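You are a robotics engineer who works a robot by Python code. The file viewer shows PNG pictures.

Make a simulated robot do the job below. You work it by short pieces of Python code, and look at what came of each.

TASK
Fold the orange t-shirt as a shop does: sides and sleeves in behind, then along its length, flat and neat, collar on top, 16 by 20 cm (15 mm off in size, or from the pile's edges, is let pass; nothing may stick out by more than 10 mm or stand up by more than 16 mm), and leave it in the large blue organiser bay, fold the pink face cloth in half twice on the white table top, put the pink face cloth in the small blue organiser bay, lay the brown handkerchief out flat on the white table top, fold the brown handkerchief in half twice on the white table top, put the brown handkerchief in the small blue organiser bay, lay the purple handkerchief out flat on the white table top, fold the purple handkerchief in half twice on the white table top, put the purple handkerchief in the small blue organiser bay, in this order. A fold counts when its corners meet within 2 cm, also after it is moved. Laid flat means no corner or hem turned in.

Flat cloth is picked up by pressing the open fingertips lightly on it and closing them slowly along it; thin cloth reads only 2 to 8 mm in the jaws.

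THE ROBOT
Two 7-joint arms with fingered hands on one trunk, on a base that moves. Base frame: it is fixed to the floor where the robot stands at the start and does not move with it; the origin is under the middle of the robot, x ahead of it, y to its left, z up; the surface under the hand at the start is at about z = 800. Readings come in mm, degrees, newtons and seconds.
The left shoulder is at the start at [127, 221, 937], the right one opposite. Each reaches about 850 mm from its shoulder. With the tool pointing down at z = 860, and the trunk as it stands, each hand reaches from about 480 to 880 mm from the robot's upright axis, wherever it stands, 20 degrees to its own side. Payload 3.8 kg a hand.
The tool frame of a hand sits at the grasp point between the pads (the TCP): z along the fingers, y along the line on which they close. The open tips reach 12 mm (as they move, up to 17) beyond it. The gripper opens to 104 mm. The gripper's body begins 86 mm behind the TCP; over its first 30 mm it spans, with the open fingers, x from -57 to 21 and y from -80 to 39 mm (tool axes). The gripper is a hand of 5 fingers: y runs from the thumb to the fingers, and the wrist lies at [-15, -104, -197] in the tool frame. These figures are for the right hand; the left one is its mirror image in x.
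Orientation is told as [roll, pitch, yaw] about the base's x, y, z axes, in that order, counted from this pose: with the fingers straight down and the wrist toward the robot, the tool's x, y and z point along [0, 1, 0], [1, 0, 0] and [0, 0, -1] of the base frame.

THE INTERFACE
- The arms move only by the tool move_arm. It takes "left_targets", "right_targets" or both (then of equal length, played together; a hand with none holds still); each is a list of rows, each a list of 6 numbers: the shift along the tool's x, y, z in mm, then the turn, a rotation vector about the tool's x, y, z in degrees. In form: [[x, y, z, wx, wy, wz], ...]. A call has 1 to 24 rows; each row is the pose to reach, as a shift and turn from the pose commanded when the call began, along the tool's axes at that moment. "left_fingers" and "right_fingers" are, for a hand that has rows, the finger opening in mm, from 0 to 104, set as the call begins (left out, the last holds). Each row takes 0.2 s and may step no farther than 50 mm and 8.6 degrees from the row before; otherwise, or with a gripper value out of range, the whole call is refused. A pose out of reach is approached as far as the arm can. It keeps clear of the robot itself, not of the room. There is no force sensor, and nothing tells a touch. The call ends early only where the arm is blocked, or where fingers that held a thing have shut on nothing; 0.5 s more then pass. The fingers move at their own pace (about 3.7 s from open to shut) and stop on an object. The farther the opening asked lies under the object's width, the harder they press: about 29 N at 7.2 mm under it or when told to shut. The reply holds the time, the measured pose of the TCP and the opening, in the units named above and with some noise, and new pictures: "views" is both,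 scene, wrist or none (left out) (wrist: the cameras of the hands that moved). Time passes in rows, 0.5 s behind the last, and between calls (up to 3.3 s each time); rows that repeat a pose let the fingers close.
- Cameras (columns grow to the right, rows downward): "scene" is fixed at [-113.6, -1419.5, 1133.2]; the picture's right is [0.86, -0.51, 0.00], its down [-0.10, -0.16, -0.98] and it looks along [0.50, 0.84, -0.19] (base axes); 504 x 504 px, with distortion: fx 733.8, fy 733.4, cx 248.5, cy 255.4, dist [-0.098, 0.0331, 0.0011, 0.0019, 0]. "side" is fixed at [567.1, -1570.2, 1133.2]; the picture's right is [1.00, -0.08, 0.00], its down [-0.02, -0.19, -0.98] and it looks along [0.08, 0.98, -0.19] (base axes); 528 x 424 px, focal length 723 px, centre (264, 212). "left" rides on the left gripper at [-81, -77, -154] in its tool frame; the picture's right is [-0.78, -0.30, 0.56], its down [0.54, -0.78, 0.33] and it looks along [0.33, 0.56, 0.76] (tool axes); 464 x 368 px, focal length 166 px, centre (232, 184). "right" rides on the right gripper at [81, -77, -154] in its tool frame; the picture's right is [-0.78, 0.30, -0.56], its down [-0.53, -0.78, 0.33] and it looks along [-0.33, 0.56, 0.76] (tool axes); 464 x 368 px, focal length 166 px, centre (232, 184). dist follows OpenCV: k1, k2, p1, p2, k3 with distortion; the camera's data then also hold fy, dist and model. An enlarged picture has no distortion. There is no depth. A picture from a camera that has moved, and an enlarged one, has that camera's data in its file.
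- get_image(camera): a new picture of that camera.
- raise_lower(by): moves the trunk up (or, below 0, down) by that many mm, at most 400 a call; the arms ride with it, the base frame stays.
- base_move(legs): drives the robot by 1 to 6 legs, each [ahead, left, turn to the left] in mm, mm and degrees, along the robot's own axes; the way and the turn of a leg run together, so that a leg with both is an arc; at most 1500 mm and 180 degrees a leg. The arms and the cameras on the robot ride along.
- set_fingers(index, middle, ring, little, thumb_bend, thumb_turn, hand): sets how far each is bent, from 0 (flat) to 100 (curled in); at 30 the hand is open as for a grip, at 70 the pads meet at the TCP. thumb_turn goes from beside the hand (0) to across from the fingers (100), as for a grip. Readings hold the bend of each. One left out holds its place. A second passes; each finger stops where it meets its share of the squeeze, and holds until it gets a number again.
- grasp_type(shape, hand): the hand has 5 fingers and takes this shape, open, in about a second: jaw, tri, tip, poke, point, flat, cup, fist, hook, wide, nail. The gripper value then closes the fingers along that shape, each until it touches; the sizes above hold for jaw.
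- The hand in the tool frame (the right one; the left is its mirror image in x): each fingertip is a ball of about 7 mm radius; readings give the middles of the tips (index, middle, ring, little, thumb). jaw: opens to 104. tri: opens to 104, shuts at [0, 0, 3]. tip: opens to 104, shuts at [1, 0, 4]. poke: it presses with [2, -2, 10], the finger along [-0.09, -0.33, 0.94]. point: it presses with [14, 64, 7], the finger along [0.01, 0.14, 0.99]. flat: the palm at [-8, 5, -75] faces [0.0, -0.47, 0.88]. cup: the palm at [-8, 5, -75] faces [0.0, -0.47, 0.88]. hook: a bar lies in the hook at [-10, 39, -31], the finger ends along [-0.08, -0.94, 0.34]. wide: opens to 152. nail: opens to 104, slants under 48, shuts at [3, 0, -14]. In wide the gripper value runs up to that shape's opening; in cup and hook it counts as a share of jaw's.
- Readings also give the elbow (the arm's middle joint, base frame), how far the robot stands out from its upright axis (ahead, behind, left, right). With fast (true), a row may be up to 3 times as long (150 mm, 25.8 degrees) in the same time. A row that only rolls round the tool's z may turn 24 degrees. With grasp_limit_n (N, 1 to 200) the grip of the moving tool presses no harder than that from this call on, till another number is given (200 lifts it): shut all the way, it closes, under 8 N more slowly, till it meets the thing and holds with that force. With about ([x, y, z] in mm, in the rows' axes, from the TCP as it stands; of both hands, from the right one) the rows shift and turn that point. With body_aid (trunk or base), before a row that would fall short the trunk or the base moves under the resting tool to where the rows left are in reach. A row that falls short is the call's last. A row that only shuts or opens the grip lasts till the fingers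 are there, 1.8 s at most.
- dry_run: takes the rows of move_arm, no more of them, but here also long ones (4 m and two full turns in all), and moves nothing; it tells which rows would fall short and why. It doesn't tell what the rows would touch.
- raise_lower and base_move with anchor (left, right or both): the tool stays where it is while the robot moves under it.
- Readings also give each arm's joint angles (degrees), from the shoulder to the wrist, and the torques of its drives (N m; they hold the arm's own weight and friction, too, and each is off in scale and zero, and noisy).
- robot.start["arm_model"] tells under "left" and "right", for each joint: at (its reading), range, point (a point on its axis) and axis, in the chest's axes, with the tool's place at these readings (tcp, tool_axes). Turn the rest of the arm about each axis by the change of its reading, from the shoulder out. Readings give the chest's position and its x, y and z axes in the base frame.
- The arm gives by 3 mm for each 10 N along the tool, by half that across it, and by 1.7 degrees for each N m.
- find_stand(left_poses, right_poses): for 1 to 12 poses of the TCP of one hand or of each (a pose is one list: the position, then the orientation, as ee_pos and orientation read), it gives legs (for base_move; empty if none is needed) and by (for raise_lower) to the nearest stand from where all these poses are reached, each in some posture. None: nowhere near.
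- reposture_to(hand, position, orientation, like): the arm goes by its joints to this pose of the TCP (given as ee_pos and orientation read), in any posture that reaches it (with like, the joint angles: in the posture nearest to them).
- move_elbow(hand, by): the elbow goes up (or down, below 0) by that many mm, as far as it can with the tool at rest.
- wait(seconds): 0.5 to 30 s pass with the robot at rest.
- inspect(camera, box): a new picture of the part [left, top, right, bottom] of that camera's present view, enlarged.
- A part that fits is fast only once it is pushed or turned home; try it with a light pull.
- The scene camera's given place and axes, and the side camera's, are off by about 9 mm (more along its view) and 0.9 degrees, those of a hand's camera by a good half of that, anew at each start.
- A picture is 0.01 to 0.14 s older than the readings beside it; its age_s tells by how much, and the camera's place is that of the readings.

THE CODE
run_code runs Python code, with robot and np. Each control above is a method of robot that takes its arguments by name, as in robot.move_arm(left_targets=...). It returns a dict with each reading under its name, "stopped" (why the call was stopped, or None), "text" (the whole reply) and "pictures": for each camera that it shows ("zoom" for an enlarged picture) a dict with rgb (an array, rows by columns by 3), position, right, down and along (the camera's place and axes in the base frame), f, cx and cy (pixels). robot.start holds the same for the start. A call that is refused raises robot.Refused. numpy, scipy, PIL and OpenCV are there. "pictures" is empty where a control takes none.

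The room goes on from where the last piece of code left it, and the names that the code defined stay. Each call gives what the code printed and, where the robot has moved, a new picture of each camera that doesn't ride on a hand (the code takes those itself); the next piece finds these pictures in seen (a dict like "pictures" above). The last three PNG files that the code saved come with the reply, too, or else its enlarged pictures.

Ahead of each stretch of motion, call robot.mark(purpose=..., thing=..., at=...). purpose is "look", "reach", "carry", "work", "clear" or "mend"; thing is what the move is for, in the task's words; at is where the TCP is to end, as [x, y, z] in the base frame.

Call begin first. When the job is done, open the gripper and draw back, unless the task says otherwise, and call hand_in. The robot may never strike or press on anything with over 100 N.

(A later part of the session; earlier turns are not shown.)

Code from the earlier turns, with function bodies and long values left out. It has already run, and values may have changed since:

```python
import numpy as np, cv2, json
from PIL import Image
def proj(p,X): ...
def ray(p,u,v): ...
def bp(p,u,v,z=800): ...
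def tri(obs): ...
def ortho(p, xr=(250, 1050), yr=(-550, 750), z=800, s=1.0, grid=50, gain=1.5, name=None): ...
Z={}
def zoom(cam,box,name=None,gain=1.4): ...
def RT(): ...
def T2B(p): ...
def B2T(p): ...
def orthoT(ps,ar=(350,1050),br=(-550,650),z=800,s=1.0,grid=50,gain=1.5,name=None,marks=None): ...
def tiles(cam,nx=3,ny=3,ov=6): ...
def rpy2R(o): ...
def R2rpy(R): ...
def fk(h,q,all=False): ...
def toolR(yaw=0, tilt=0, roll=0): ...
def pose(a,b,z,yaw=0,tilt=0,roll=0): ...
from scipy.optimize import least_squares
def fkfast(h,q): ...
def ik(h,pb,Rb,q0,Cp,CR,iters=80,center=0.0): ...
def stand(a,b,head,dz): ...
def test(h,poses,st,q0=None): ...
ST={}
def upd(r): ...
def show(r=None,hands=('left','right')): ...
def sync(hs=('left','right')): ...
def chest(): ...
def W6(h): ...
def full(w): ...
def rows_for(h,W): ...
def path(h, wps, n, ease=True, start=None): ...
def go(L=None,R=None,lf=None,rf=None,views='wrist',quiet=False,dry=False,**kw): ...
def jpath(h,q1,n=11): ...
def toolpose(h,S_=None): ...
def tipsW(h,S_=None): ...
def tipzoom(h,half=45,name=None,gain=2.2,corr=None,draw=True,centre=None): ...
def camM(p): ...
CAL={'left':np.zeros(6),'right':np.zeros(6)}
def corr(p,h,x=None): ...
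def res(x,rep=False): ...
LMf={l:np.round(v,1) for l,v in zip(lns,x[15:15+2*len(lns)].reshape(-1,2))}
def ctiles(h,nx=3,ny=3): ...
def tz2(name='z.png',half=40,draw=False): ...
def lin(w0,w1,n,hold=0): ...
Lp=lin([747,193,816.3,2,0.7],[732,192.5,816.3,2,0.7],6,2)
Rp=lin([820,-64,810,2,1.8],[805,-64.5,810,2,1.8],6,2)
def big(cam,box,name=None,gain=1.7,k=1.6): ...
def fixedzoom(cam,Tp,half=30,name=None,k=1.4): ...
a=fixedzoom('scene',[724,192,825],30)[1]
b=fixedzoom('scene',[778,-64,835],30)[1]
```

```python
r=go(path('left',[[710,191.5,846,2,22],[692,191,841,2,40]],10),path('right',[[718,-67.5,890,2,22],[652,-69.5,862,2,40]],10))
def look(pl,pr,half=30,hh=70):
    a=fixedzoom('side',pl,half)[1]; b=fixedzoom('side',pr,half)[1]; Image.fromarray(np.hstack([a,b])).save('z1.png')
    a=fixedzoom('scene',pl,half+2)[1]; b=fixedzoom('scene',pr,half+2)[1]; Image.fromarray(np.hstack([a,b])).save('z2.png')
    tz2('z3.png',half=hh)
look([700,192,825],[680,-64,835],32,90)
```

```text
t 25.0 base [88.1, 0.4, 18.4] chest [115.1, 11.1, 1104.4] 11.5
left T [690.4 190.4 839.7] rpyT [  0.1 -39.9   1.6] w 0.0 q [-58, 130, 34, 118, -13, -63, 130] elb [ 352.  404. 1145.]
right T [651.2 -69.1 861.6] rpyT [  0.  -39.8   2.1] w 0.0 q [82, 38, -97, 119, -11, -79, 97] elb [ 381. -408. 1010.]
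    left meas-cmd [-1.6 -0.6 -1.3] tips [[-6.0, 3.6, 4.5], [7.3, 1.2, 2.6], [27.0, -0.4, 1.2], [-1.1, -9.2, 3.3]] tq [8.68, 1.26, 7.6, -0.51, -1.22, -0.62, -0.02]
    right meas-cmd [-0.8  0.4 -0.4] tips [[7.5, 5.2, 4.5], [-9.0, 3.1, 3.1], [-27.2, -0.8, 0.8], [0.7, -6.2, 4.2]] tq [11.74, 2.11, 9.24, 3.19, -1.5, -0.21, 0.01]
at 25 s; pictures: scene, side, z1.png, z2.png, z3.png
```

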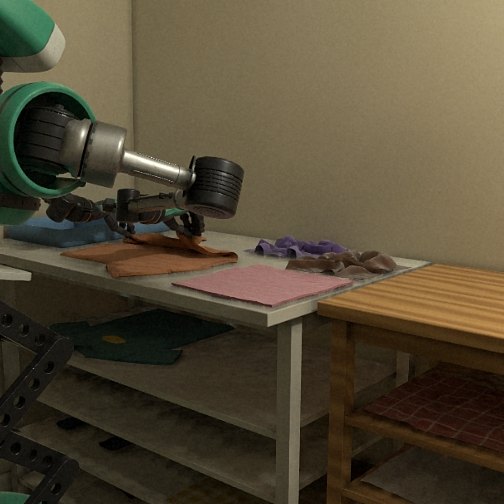

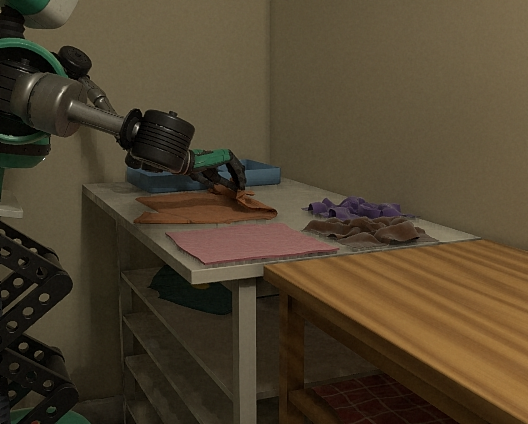

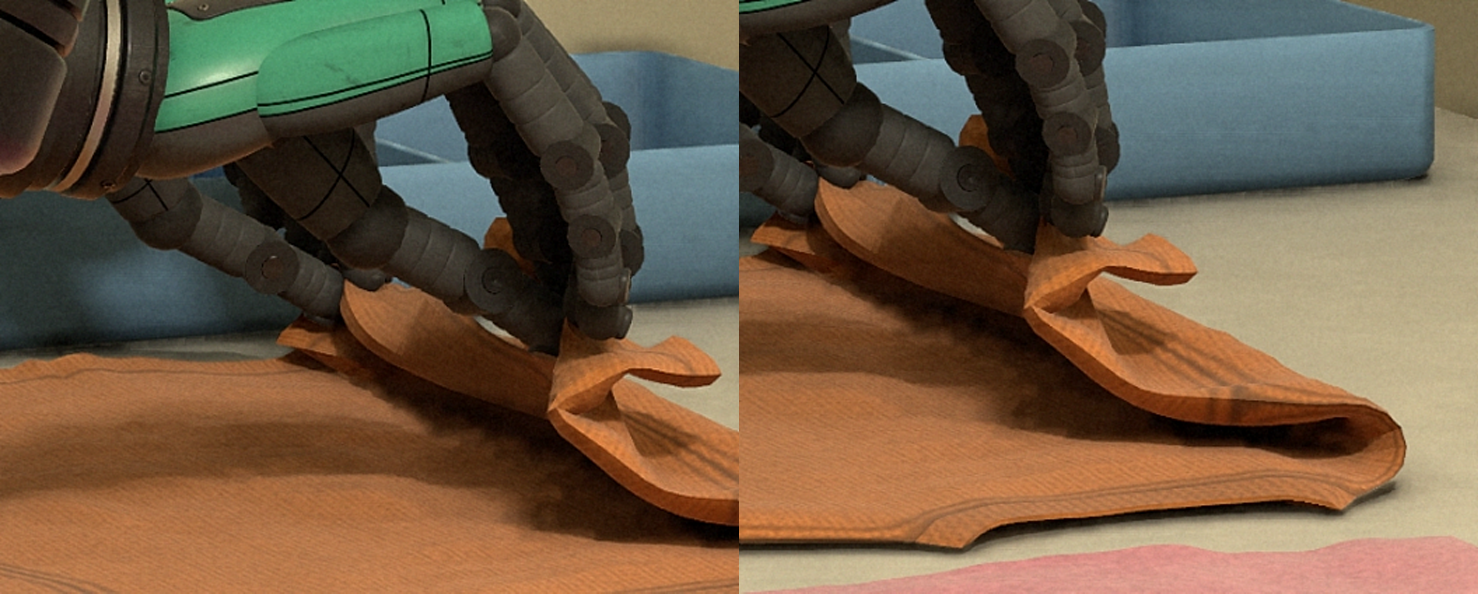

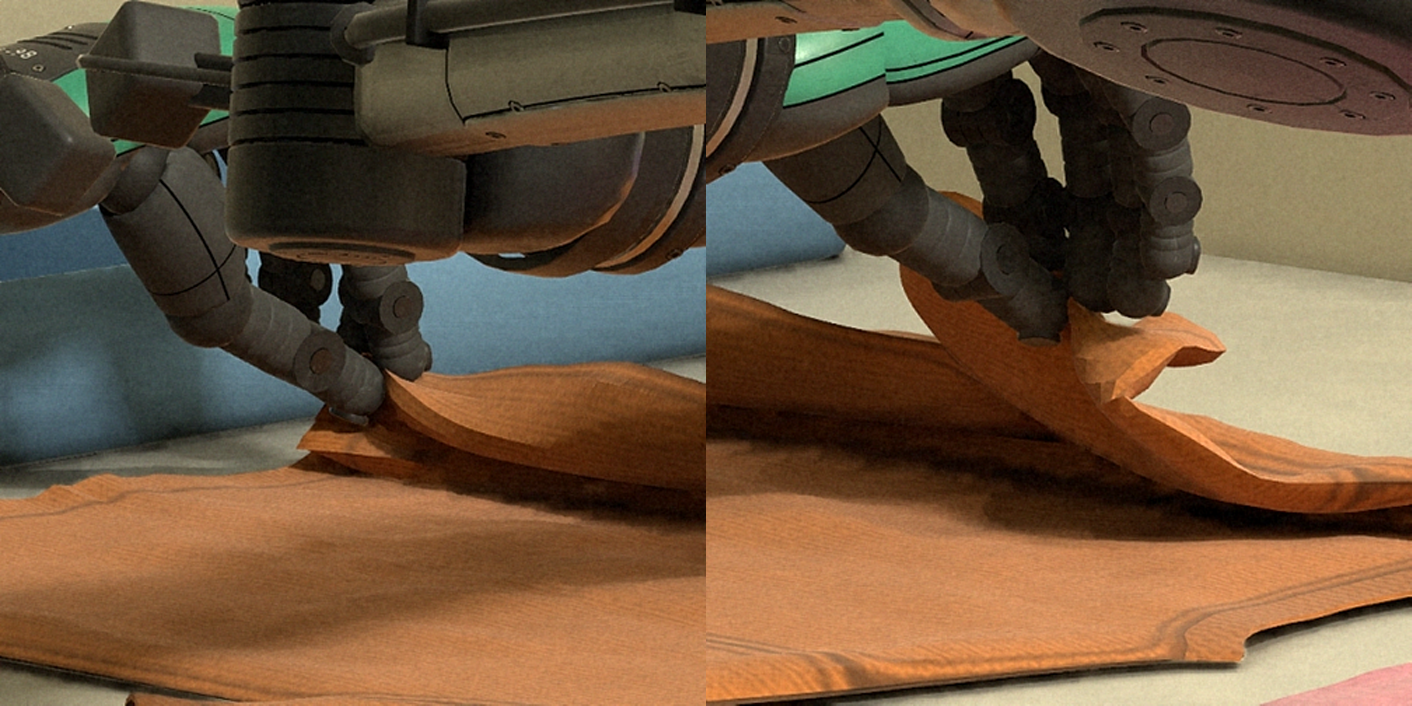

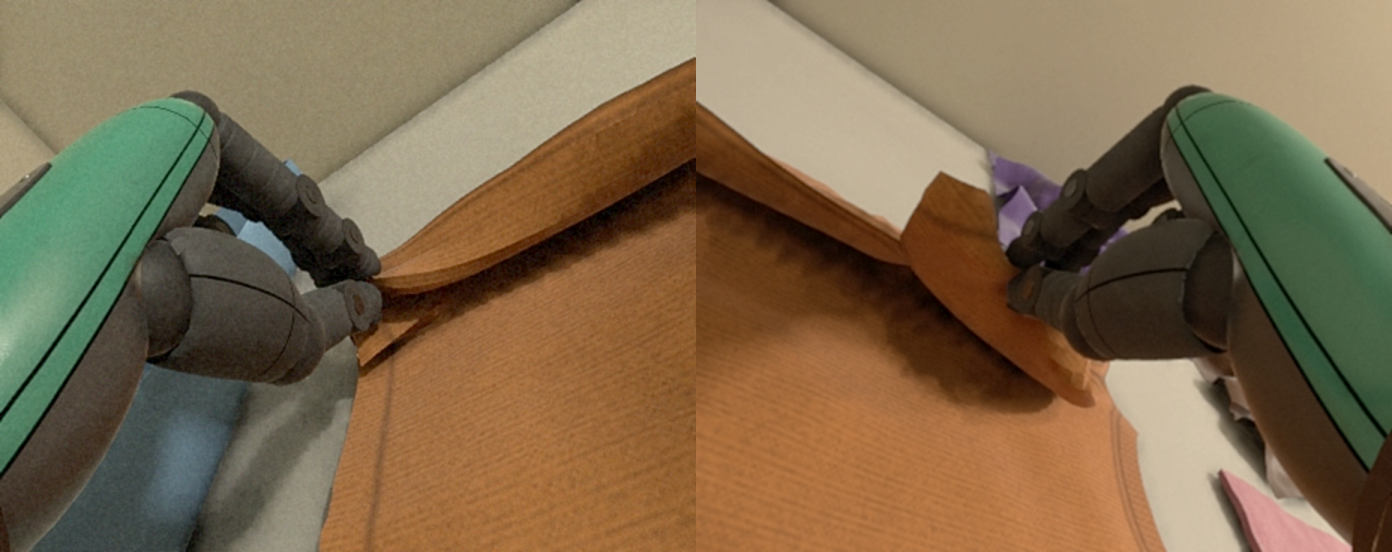

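```python
FO={'side':[(Z['side_org'],dict(hemN=(69,238),hemF=(357,212),slN1=(95,273),slN2=(62,301),colN=(318,307),colF=(440,294),pink2=(154,329),pink4=(266,416),pink1=(476,303))),(Z['side_cl'],dict(pink3=(185,299)))],
'scene':[(Z['scene_org'],dict(hemN=(46,283),hemF=(235,251),slN1=(146,309),slN2=(160,334),colN=(367,317),colF=(430,301),slF1=(389,261),slF2=(467,266),pink2=(291,346),pink1=(470,307)))]}
for cam in FO:
    def rf(x):
        o=[]
        for p,d in FO[cam]:
            q=corr(p,cam,x)
            for l,uv in d.items():
                o+=list((proj(q,T2B(list(LMf[l])+[804 if 'pink' in l else 802]))-uv)/2)
        return np.r_[o,x[:3]/[5,5,9],x[3:]/0.7]
    s_=least_squares(rf,np.zeros(6)); CAL[cam]=s_.x; print(cam,np.round(s_.x,2),np.round(rf(s_.x)[:-6]*2,1))
def fz(cam,Tp,half=30,k=1.6,gain=1.7):
    p=corr(robot.start['pictures'][cam],cam); c=proj(p,T2B(Tp)); H,W=p['rgb'].shape[:2]; hw=half*W/H
    z=zoom(cam,[int(max(0,c[0]-hw)),int(max(0,c[1]-half)),int(min(W,c[0]+hw)),int(min(H,c[1]+half))]); z=corr(z,cam)
    z['rgb']=cv2.resize(z['rgb'],None,fx=k,fy=k,interpolation=cv2.INTER_CUBIC); z['f']*=k; z['cx']*=k; z['cy']*=k
    if 'fy' in z: z['fy']*=k
    return z,np.clip(z['rgb']*gain,0,255).astype(np.uint8)
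def drawT(im,p,pts,col=(0,255,0)):
    uv=proj(p,T2B(np.array(pts,float)))
    cv2.polylines(im,[np.round(uv).astype(np.int32)],False,col,1,cv2.LINE_AA)
O=np.array([620.7,206.3]); es=np.array([0.0333,-0.9994]); ed=np.array([0.9994,0.0333])
def SD(s,d,z=802): return list(O+es*s+ed*d)+[z]
for i,cam in enumerate(['side','scene']):
    z,im=fz(cam,[650,-30,820],55,k=2.2 if cam=='side' else 1.9)
    for d in (80,-80): drawT(im,z,[SD(0,d),SD(383,d)])
    drawT(im,z,[SD(383,80),SD(383,80,822)])
    drawT(im,z,[SD(0,-150),SD(0,150)],(0,255,255)); drawT(im,z,[SD(399,-49),SD(399,49)],(0,255,255))
    Image.fromarray(im).save(f'z{i+1}.png')
```

```text
side [ 0.69  1.49 -0.04 -0.11  0.06  0.17] [-1.8 -2.4 -1.5  0.9 -0.2  5.1  1.  -0.1  9.2 -4.5 -2.9 -2.3 -0.7  2.1
 -2.1 -2.3 -1.   0.  -0.   3.2]
scene [ 0.78 -2.25 -0.83  0.1  -0.32 -0.32] [-1.4 -0.3  3.8 -1.5 -0.1  3.6  1.  -2.4  0.3 -2.1 -1.8 -0.4 -3.3  3.4
 -3.2  0.5 -1.4  0.4  6.1 -1.2]
at 25 s; pictures: z1.png, z2.png
```

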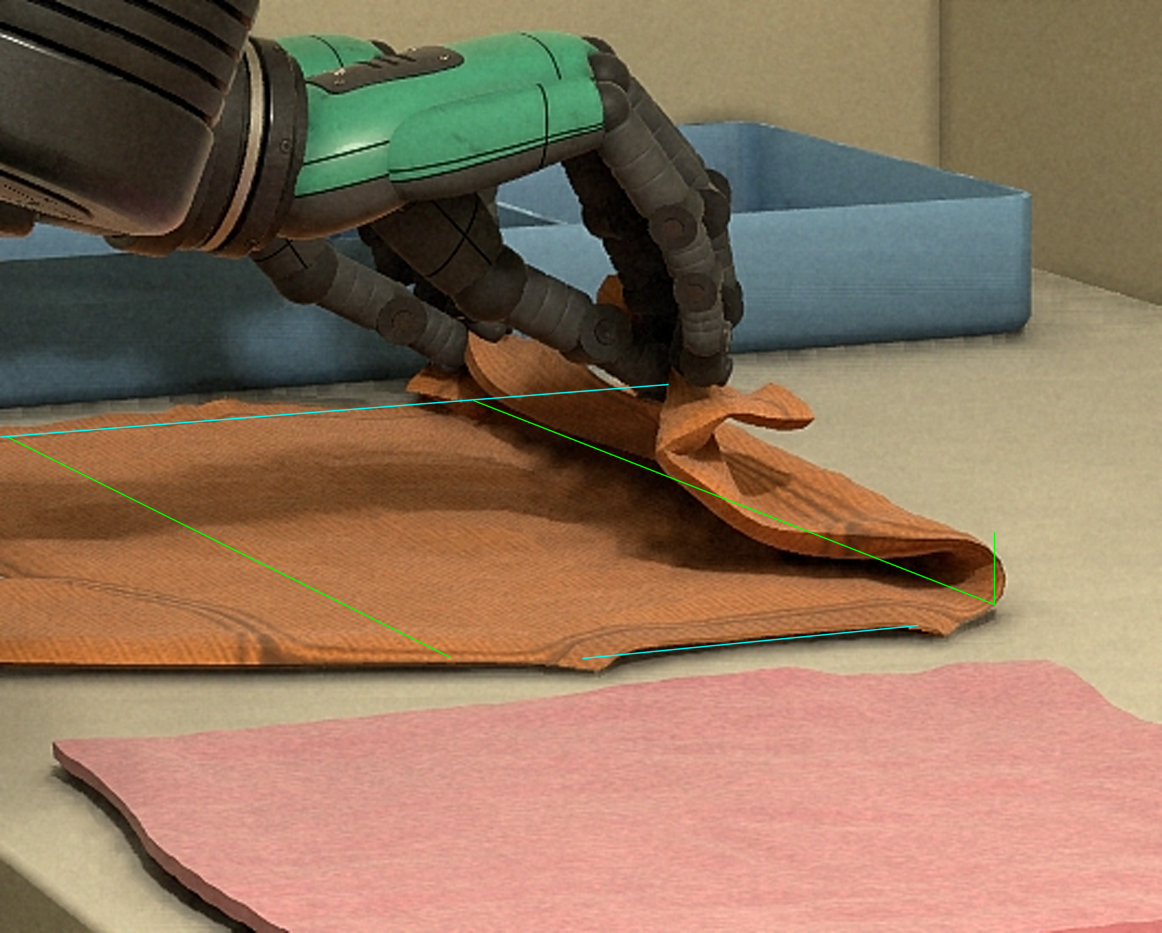

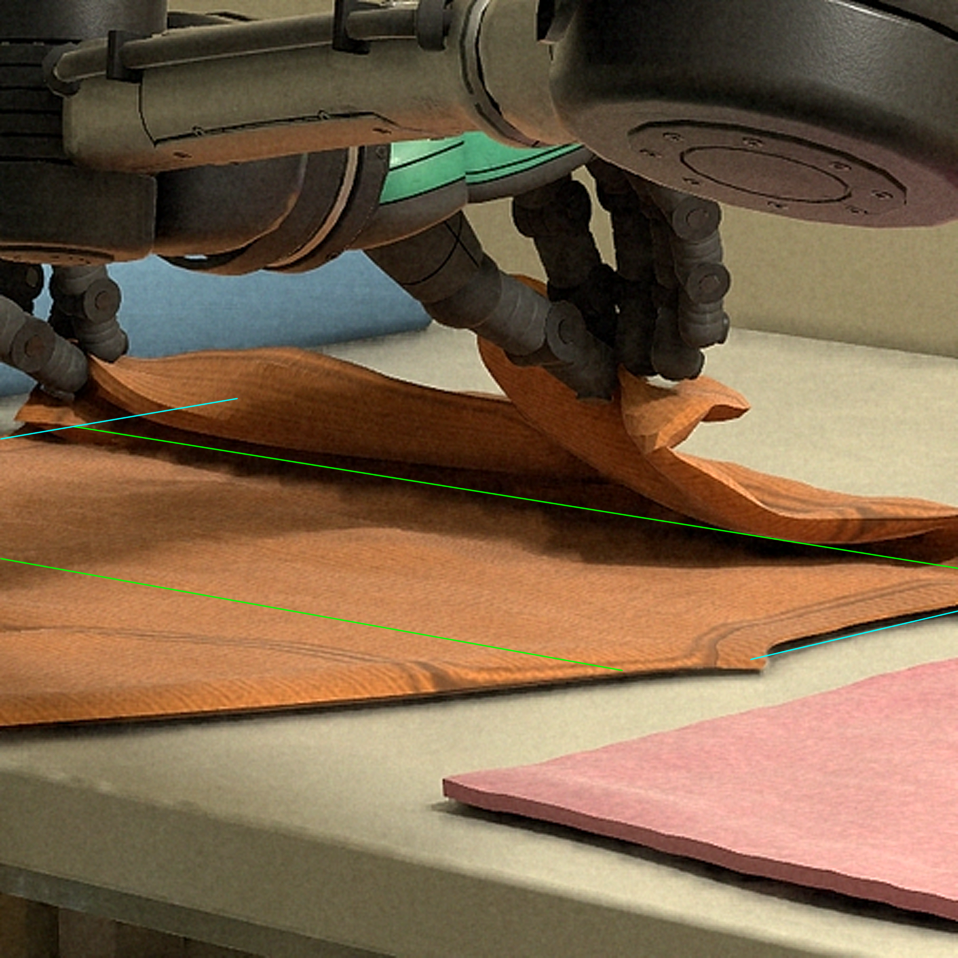

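```python
tipzoom('left',28,name='z1.png',corr=corr,draw=False,gain=2.8)
z,im=fz('scene',[685,195,822],16,k=1.7,gain=2.4); Image.fromarray(im).save('z2.png')
z,im=fz('side',[685,195,822],16,k=1.7,gain=2.4); Image.fromarray(im).save('z3.png')
```

```text
at 25 s; pictures: z1.png, z2.png, z3.png
```

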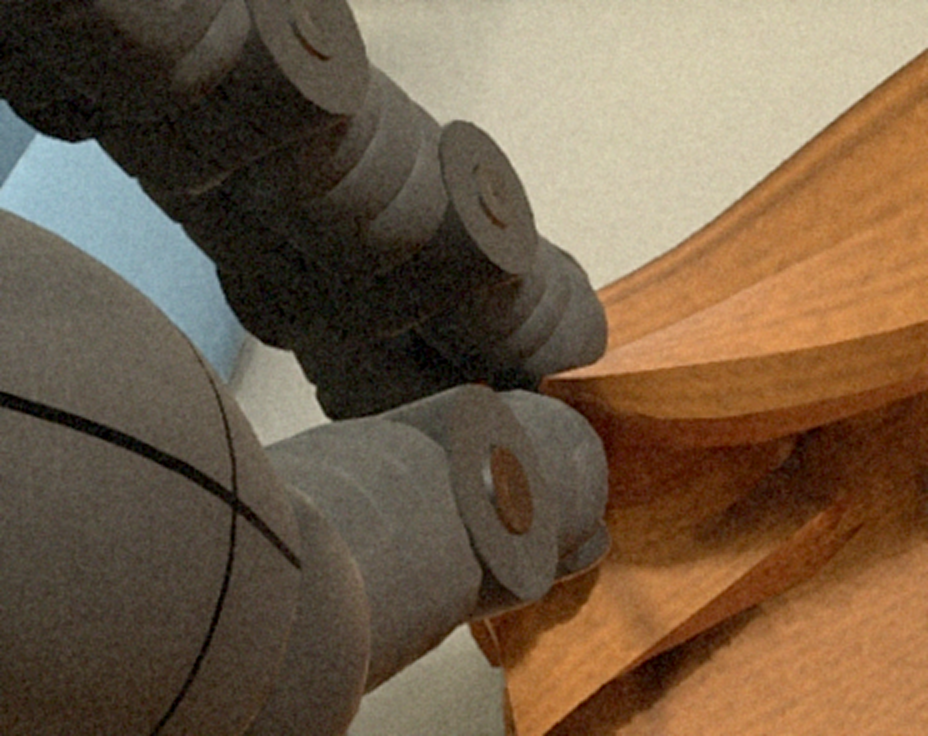

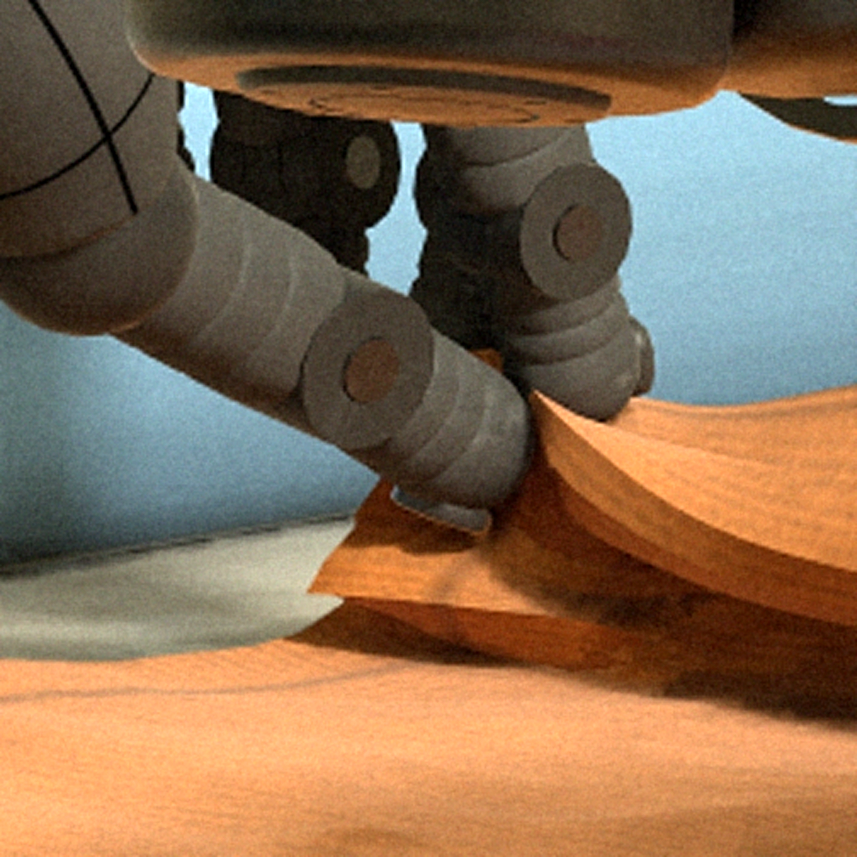

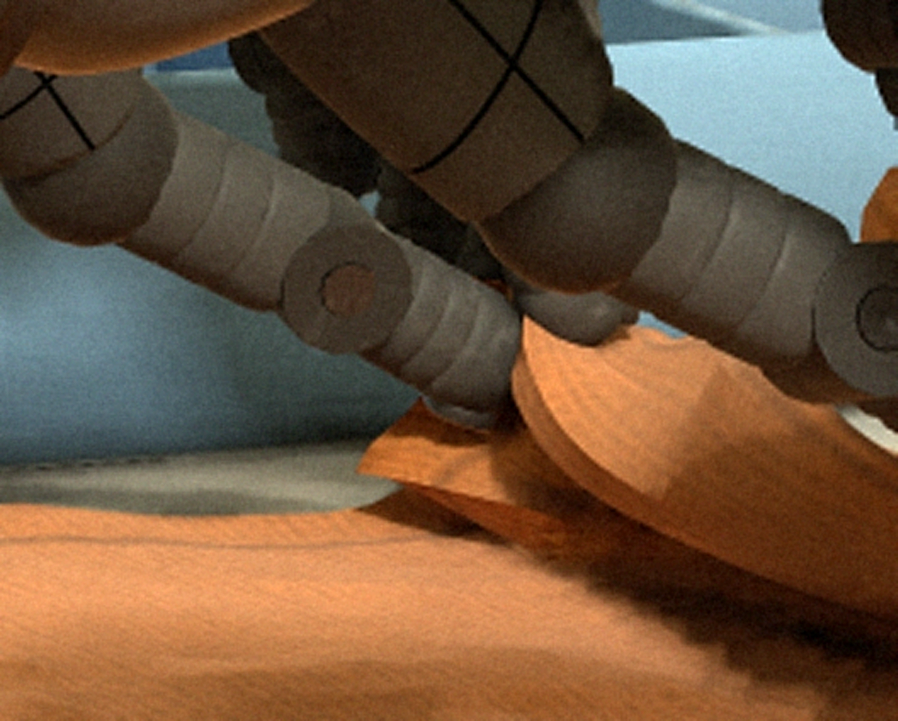

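```python
r=go(path('left',[[664,190.3,836,2,43]],6),path('right',[[634,-70,831,2,42]],6))
def two(Tp,half=55,lines=(),names=('z1.png','z2.png'),k=(2.0,1.8)):
    out=[]
    for i,cam in enumerate(['side','scene']):
        z,im=fz(cam,Tp,half,k=k[i])
        for l in lines: drawT(im,z,l)
        Image.fromarray(im).save(names[i]); out.append(z)
    return out
GL=[[SD(0,80),SD(383,80),SD(383,80,822)],[SD(0,-80),SD(383,-80)]]
two([660,-10,820],50,GL); tz2('z3.png',half=80)
```

```text
t 26.5 base [88.2, 0.5, 18.4] chest [116.2, 11.7, 1103.4] 11.6
left T [663.7 190.1 834.9] rpyT [ -0.  -42.7   1.8] w 0.0 q [-57, 131, 28, 122, -18, -71, 134] elb [ 353.  404. 1147.]
right T [634.4 -70.4 830.4] rpyT [ -0.2 -41.8   2.1] w 0.0 q [78, 38, -101, 119, -20, -81, 100] elb [ 374. -407.  991.]
    left meas-cmd [-0.3 -0.2 -1.1] tips [[-6.0, 3.6, 4.5], [7.3, 1.2, 2.6], [27.0, -0.4, 1.2], [-1.1, -9.2, 3.3]] tq [8.22, 1.1, 6.91, -0.17, -1.05, -0.58, -0.01]
    right meas-cmd [ 0.4 -0.4 -0.6] tips [[7.5, 5.2, 4.5], [-9.0, 3.1, 3.1], [-27.2, -0.8, 0.8], [0.7, -6.2, 4.2]] tq [10.46, 1.77, 9.16, 3.51, -1.38, -0.11, 0.13]
at 27 s; pictures: scene, side, z1.png, z2.png, z3.png
```

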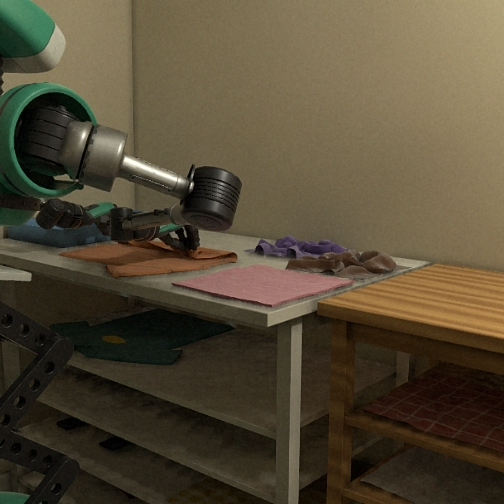

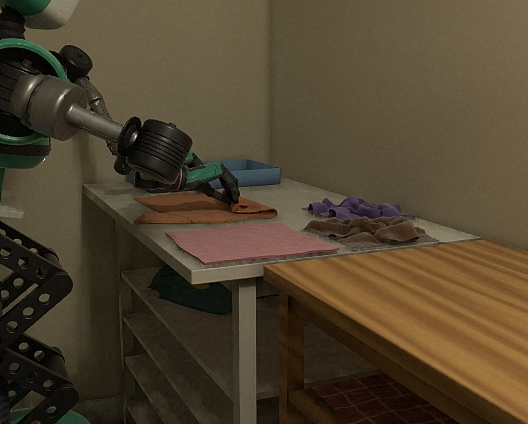

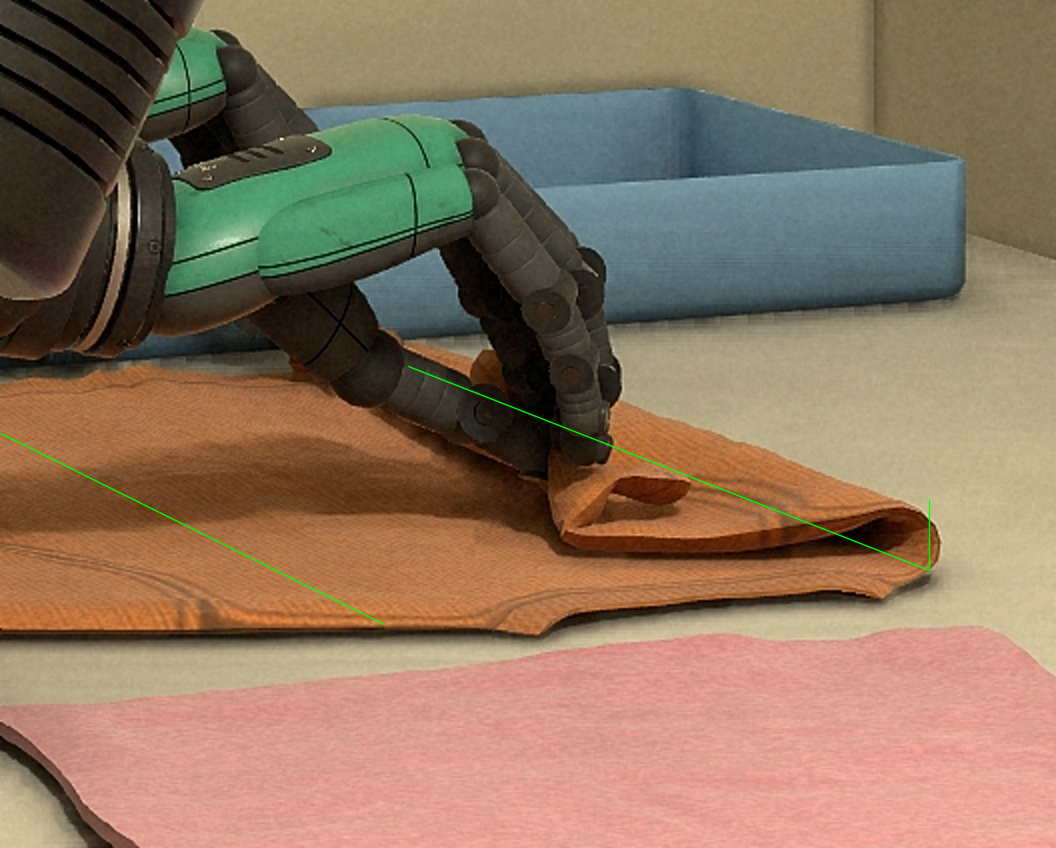

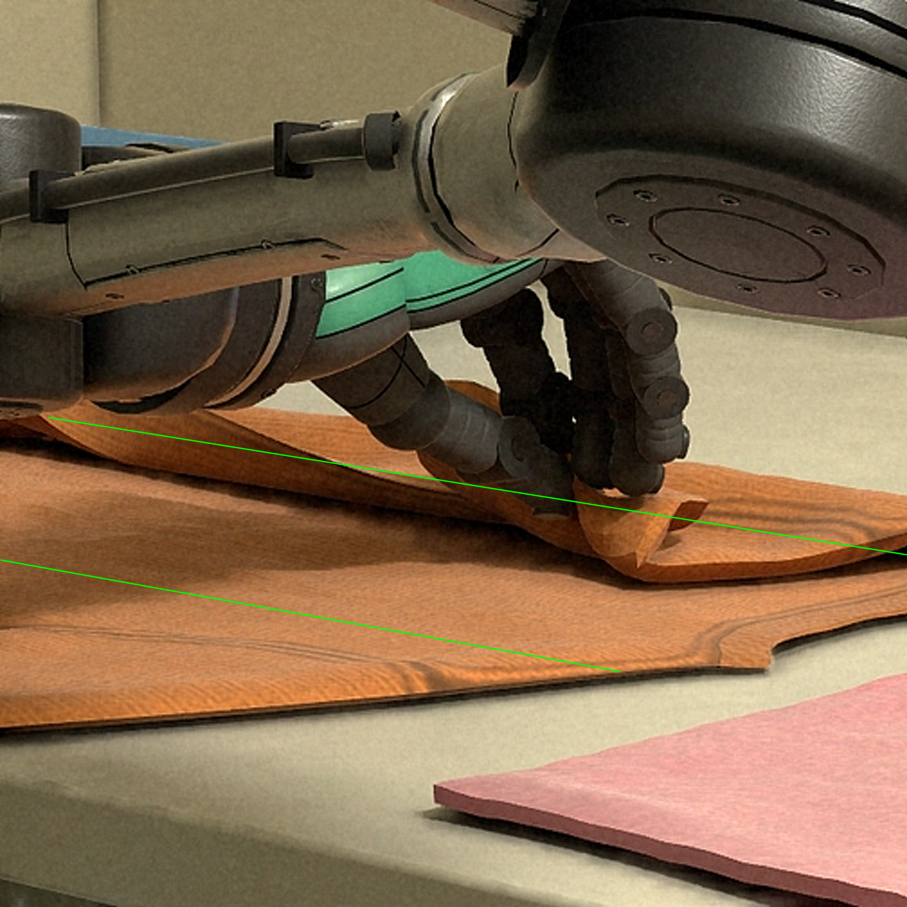

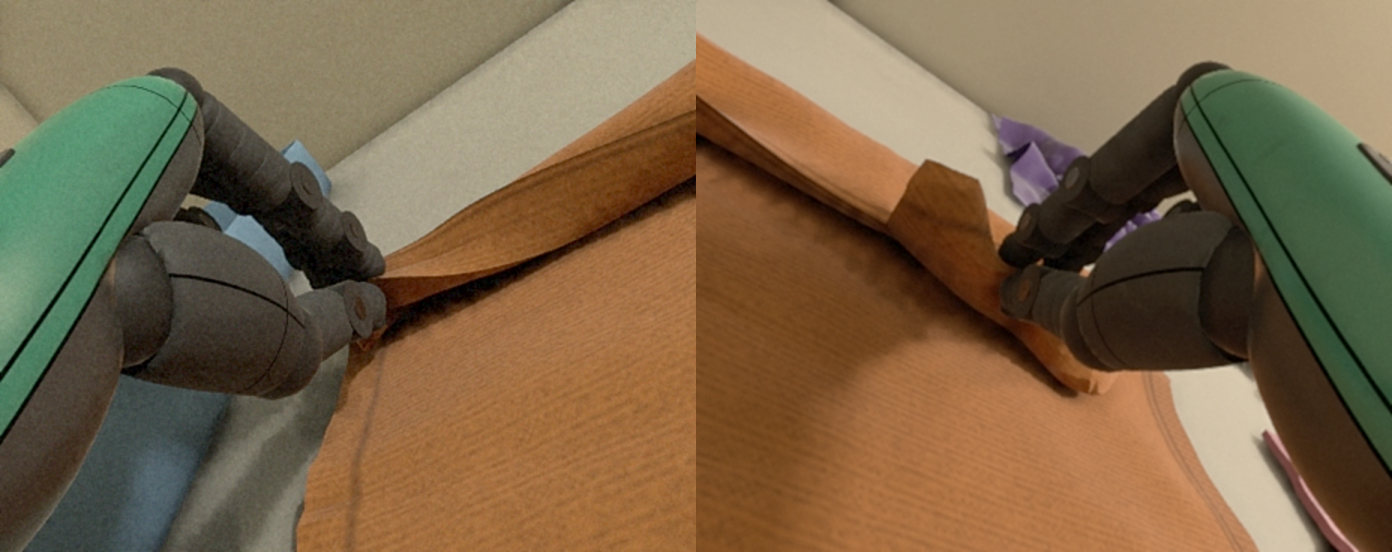

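```python
robot.mark(purpose='clear',thing='orange t-shirt',at=list(T2B([590,-72,865])))
Lp=list(lin([664,190.3,836,2,43],[658,190,843,2,42],3))+list(path('left',[[635,189,848,2,38],[600,188,872,2,28]],7,start=[658,190,843,2,42]))
Rp=list(lin([634,-70,831,2,42],[628,-70,838,2,41],3))+list(path('right',[[600,-71,843,2,38],[560,-73,868,2,28]],7,start=[628,-70,838,2,41]))
r=go(Lp,Rp,lf=30,rf=30)
two([660,-10,820],50,GL); tz2('z3.png',half=110)
```

```text
t 28.9 base [88.2, 0.5, 18.4] chest [115.4, 11.5, 1104.5] 11.5
left T [599.7 187.5 870.3] rpyT [ -0.1 -28.3   2. ] w 29.1 q [-36, 122, 22, 138, 4, -62, 118] elb [ 293.  436. 1186.]
right T [559.9 -72.8 867.9] rpyT [ -0.3 -28.1   2.3] w 30.4 q [81, 42, -94, 136, 2, -91, 92] elb [ 371. -423. 1013.]
    left meas-cmd [-0.3 -0.5 -1.7] tips [[-5.4, 22.0, 4.3], [11.0, 22.0, 3.2], [27.9, 23.0, 0.0], [0.0, -22.4, 3.3]] tq [6.24, 3.68, 7.63, -0.7, -1.27, -0.34, 0.03]
    right meas-cmd [-0.1  0.2 -0.1] tips [[5.9, 22.0, 3.8], [-10.8, 22.7, 4.4], [-28.3, 22.4, 0.8], [0.4, -23.3, 3.1]] tq [9.47, 1.91, 8.8, 3.21, -1.31, 0.01, 0.06]
at 29 s; pictures: scene, side, z1.png, z2.png, z3.png
```

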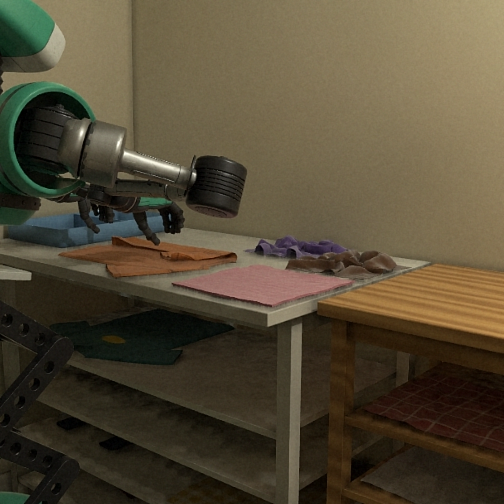

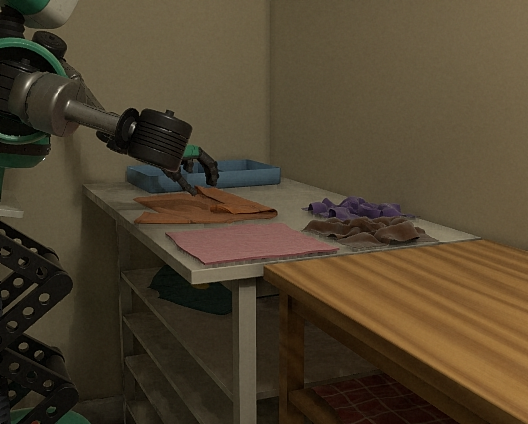

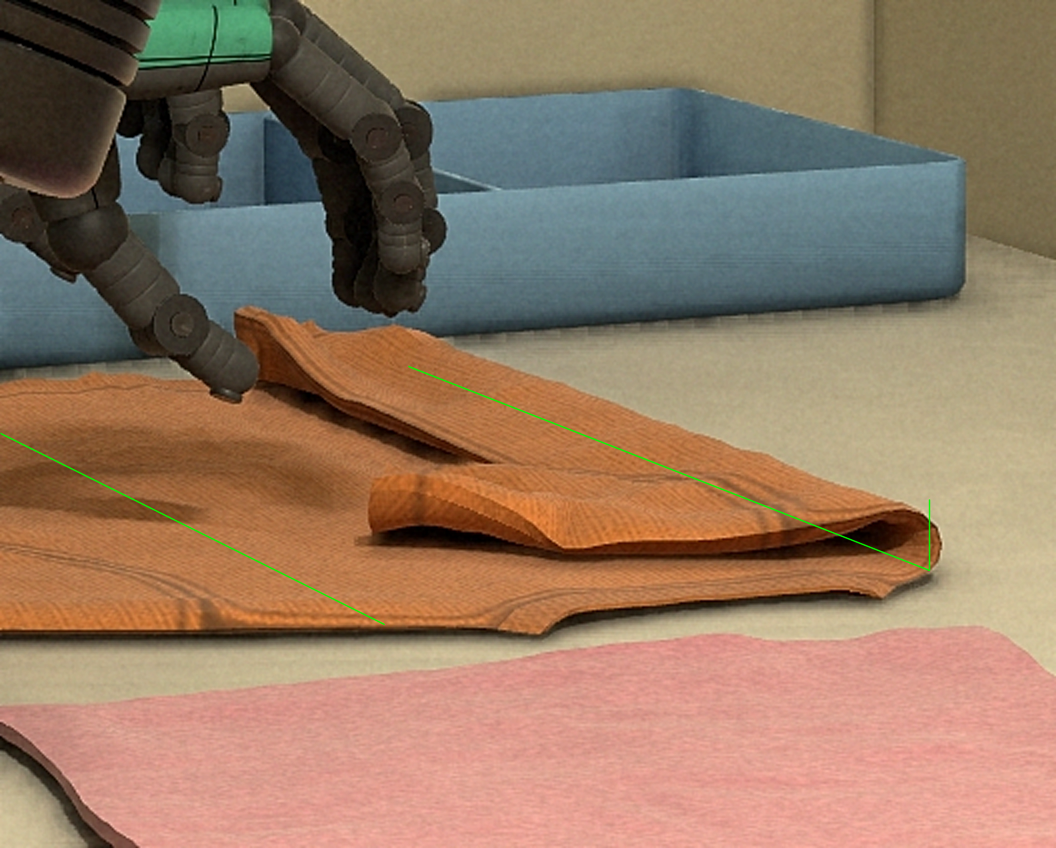

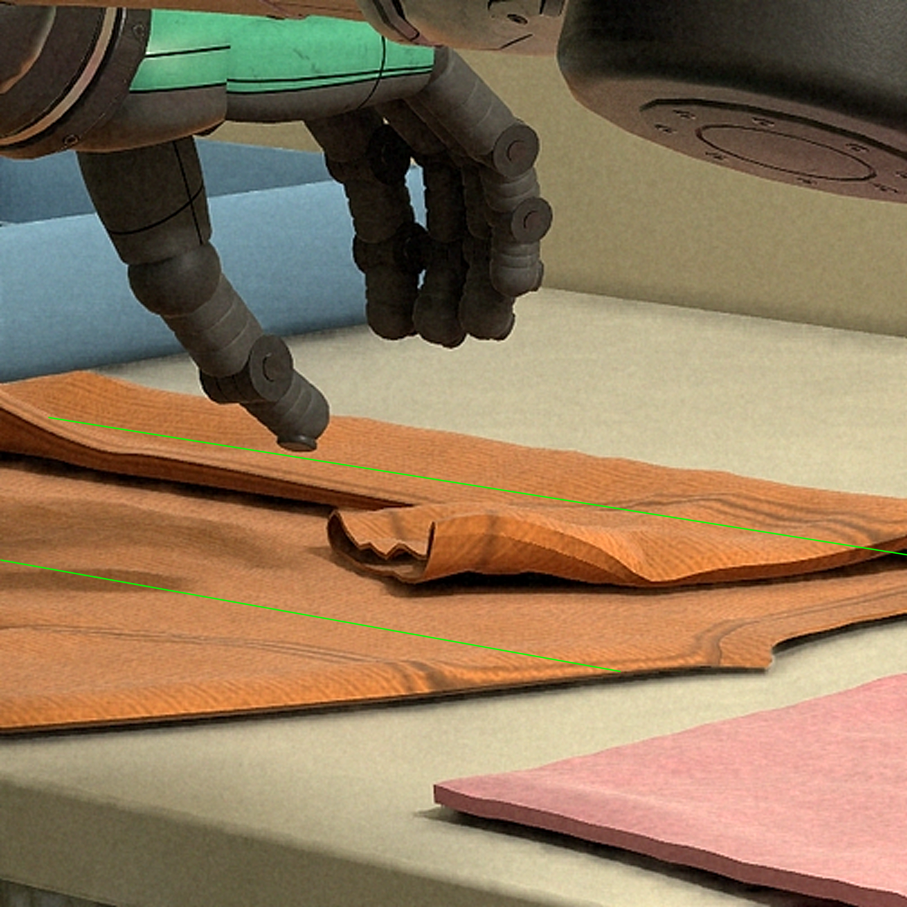

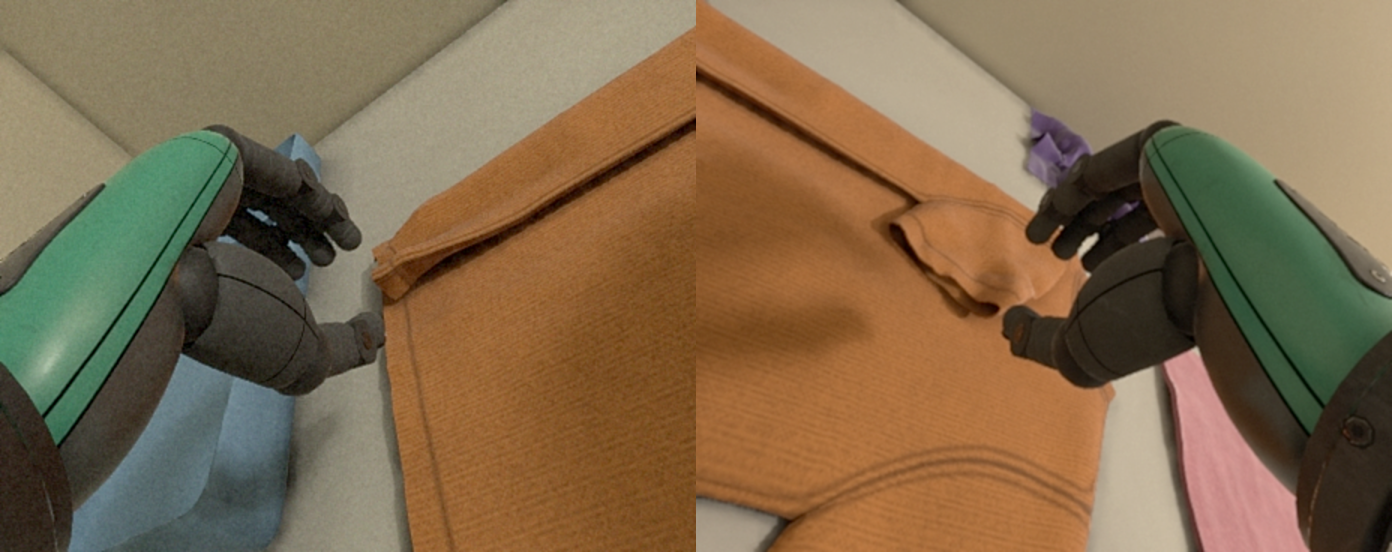

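```python
CL=ctiles('left'); CR=ctiles('right')
a=orthoT(CL,ar=(450,780),br=(0,260),s=2.6,z=806,grid=20,gain=2); b=orthoT(CR,ar=(450,780),br=(-220,40),s=2.6,z=806,grid=20)
Image.fromarray(np.hstack([a,b])).save('z1.png')
a=fz('side',[665,200,815],18,k=1.3,gain=2.2)[1]; b=fz('scene',[665,200,815],18,k=1.1,gain=2.2)[1]
Image.fromarray(np.hstack([a[:550],b[:550]])).save('z2.png')
a=tipzoom('left',24,corr=corr,draw=False,gain=2.8,centre=T2B([655,200,815]))[1]; b=tipzoom('right',32,corr=corr,draw=False,gain=2.2,centre=T2B([600,-55,810]))[1]
Image.fromarray(cv2.resize(np.hstack([a,b]),None,fx=.75,fy=.75)).save('z3.png')
```

```text
at 29 s; pictures: z1.png, z2.png, z3.png
```

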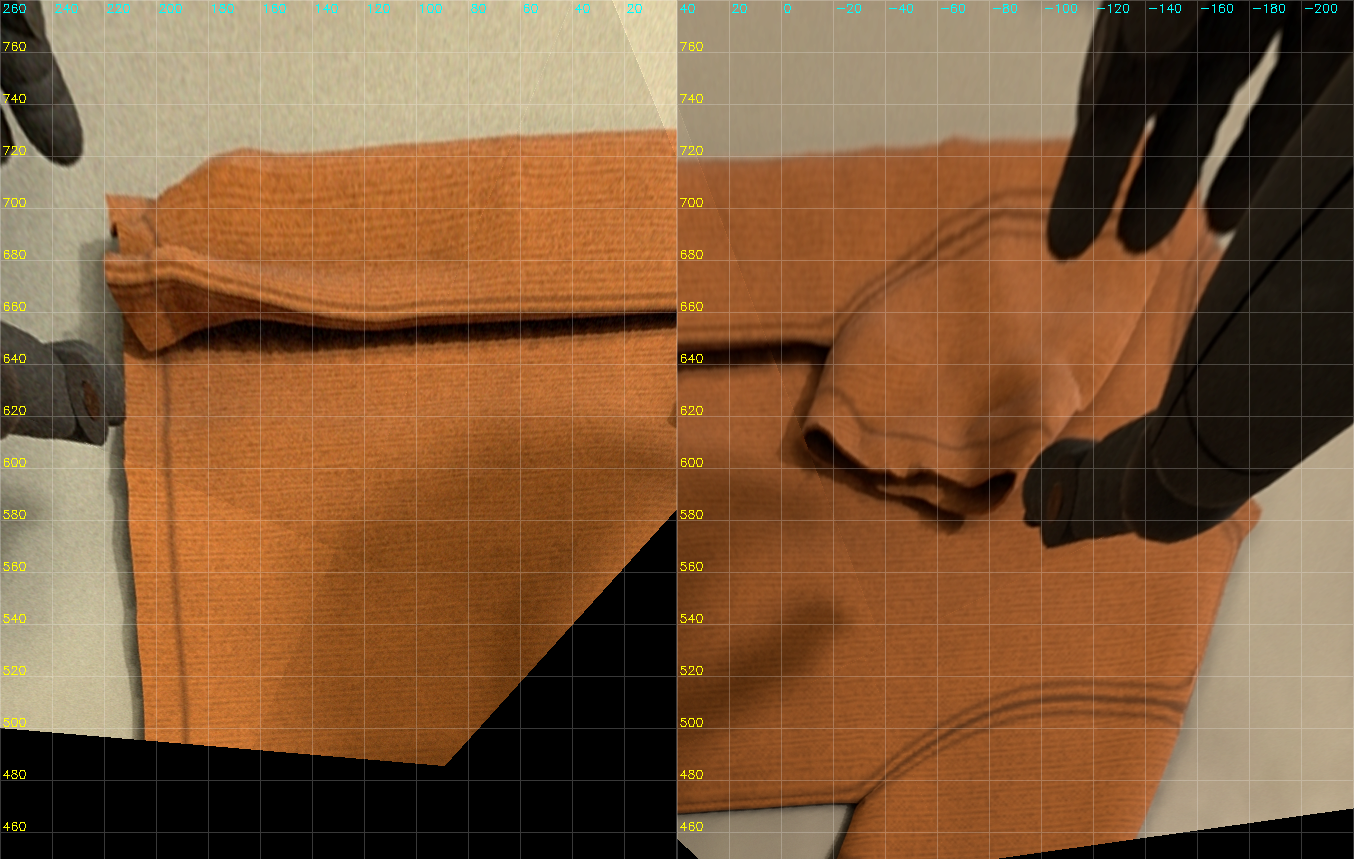

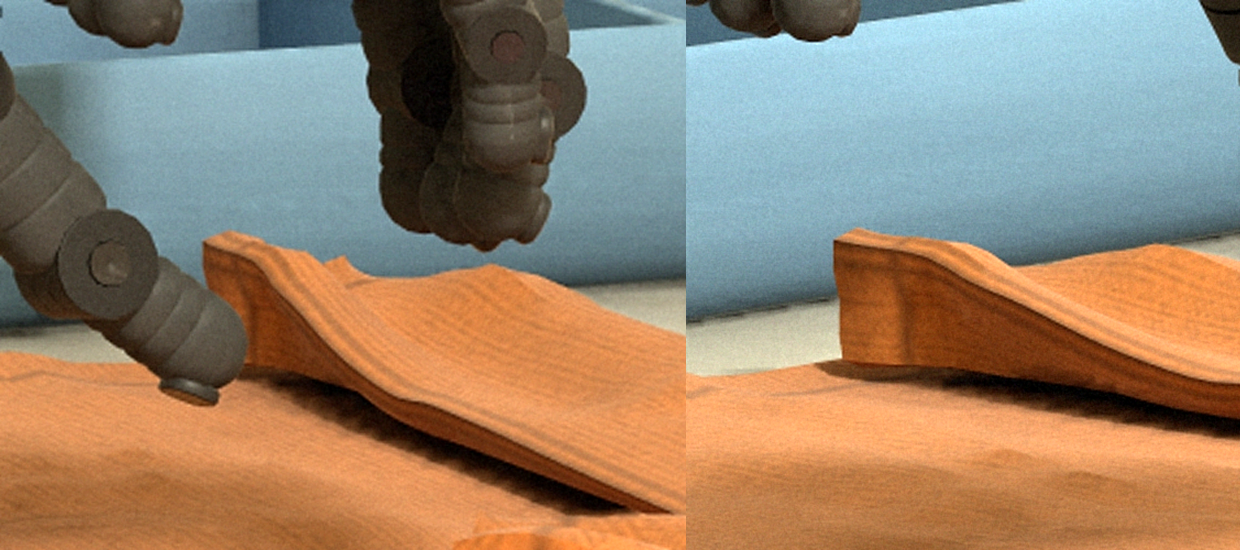

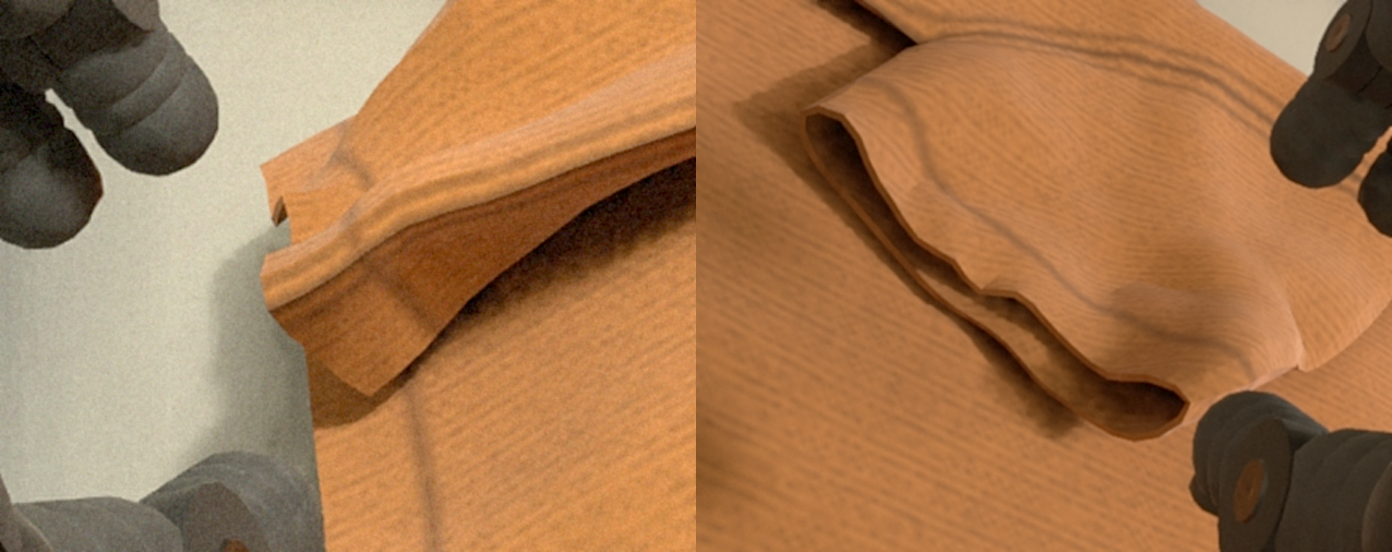

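```python
zs,_=fz('side',[665,200,815],18,k=1.3); zc,_=fz('scene',[665,200,815],18,k=1.1)
zl,_=tipzoom('left',24,corr=corr,draw=False,centre=T2B([655,200,815]))
def T3(*obs):
    X,e=tri(obs); print(np.round(B2T(X),1),e); return B2T(X)
k=1/1.5
T3((zl,261*k,166*k),(zs,343,256))
T3((zl,265*k,300*k),(zs,204,243),(zc,149,238))
T3((zl,370*k,396*k),(zc,156,360))
T3((zs,492,264),(zc,471,243))
print(B2T(zl['position']))
```

```text
[668.8 203.7 824.5] [array([10.9, 21.9]), array([ 15.5, -23.8])]
[640.9 204.6 826.3] [array([ 3.9, 24.9]), array([  5.8, -11. ]), array([15.5, -7.6])]
[641.4 203.9 805.4] [array([-0.7, 16.8]), array([ 17. , -10.3])]
[683.8 174.3 822.1] [array([-0.5, -0.9]), array([0.9, 0.6])]
[464.42673217 101.95748542 971.03406802]
at 29 s; pictures: 216_zoom.png, 217_zoom.png, 219_zoom.png
```

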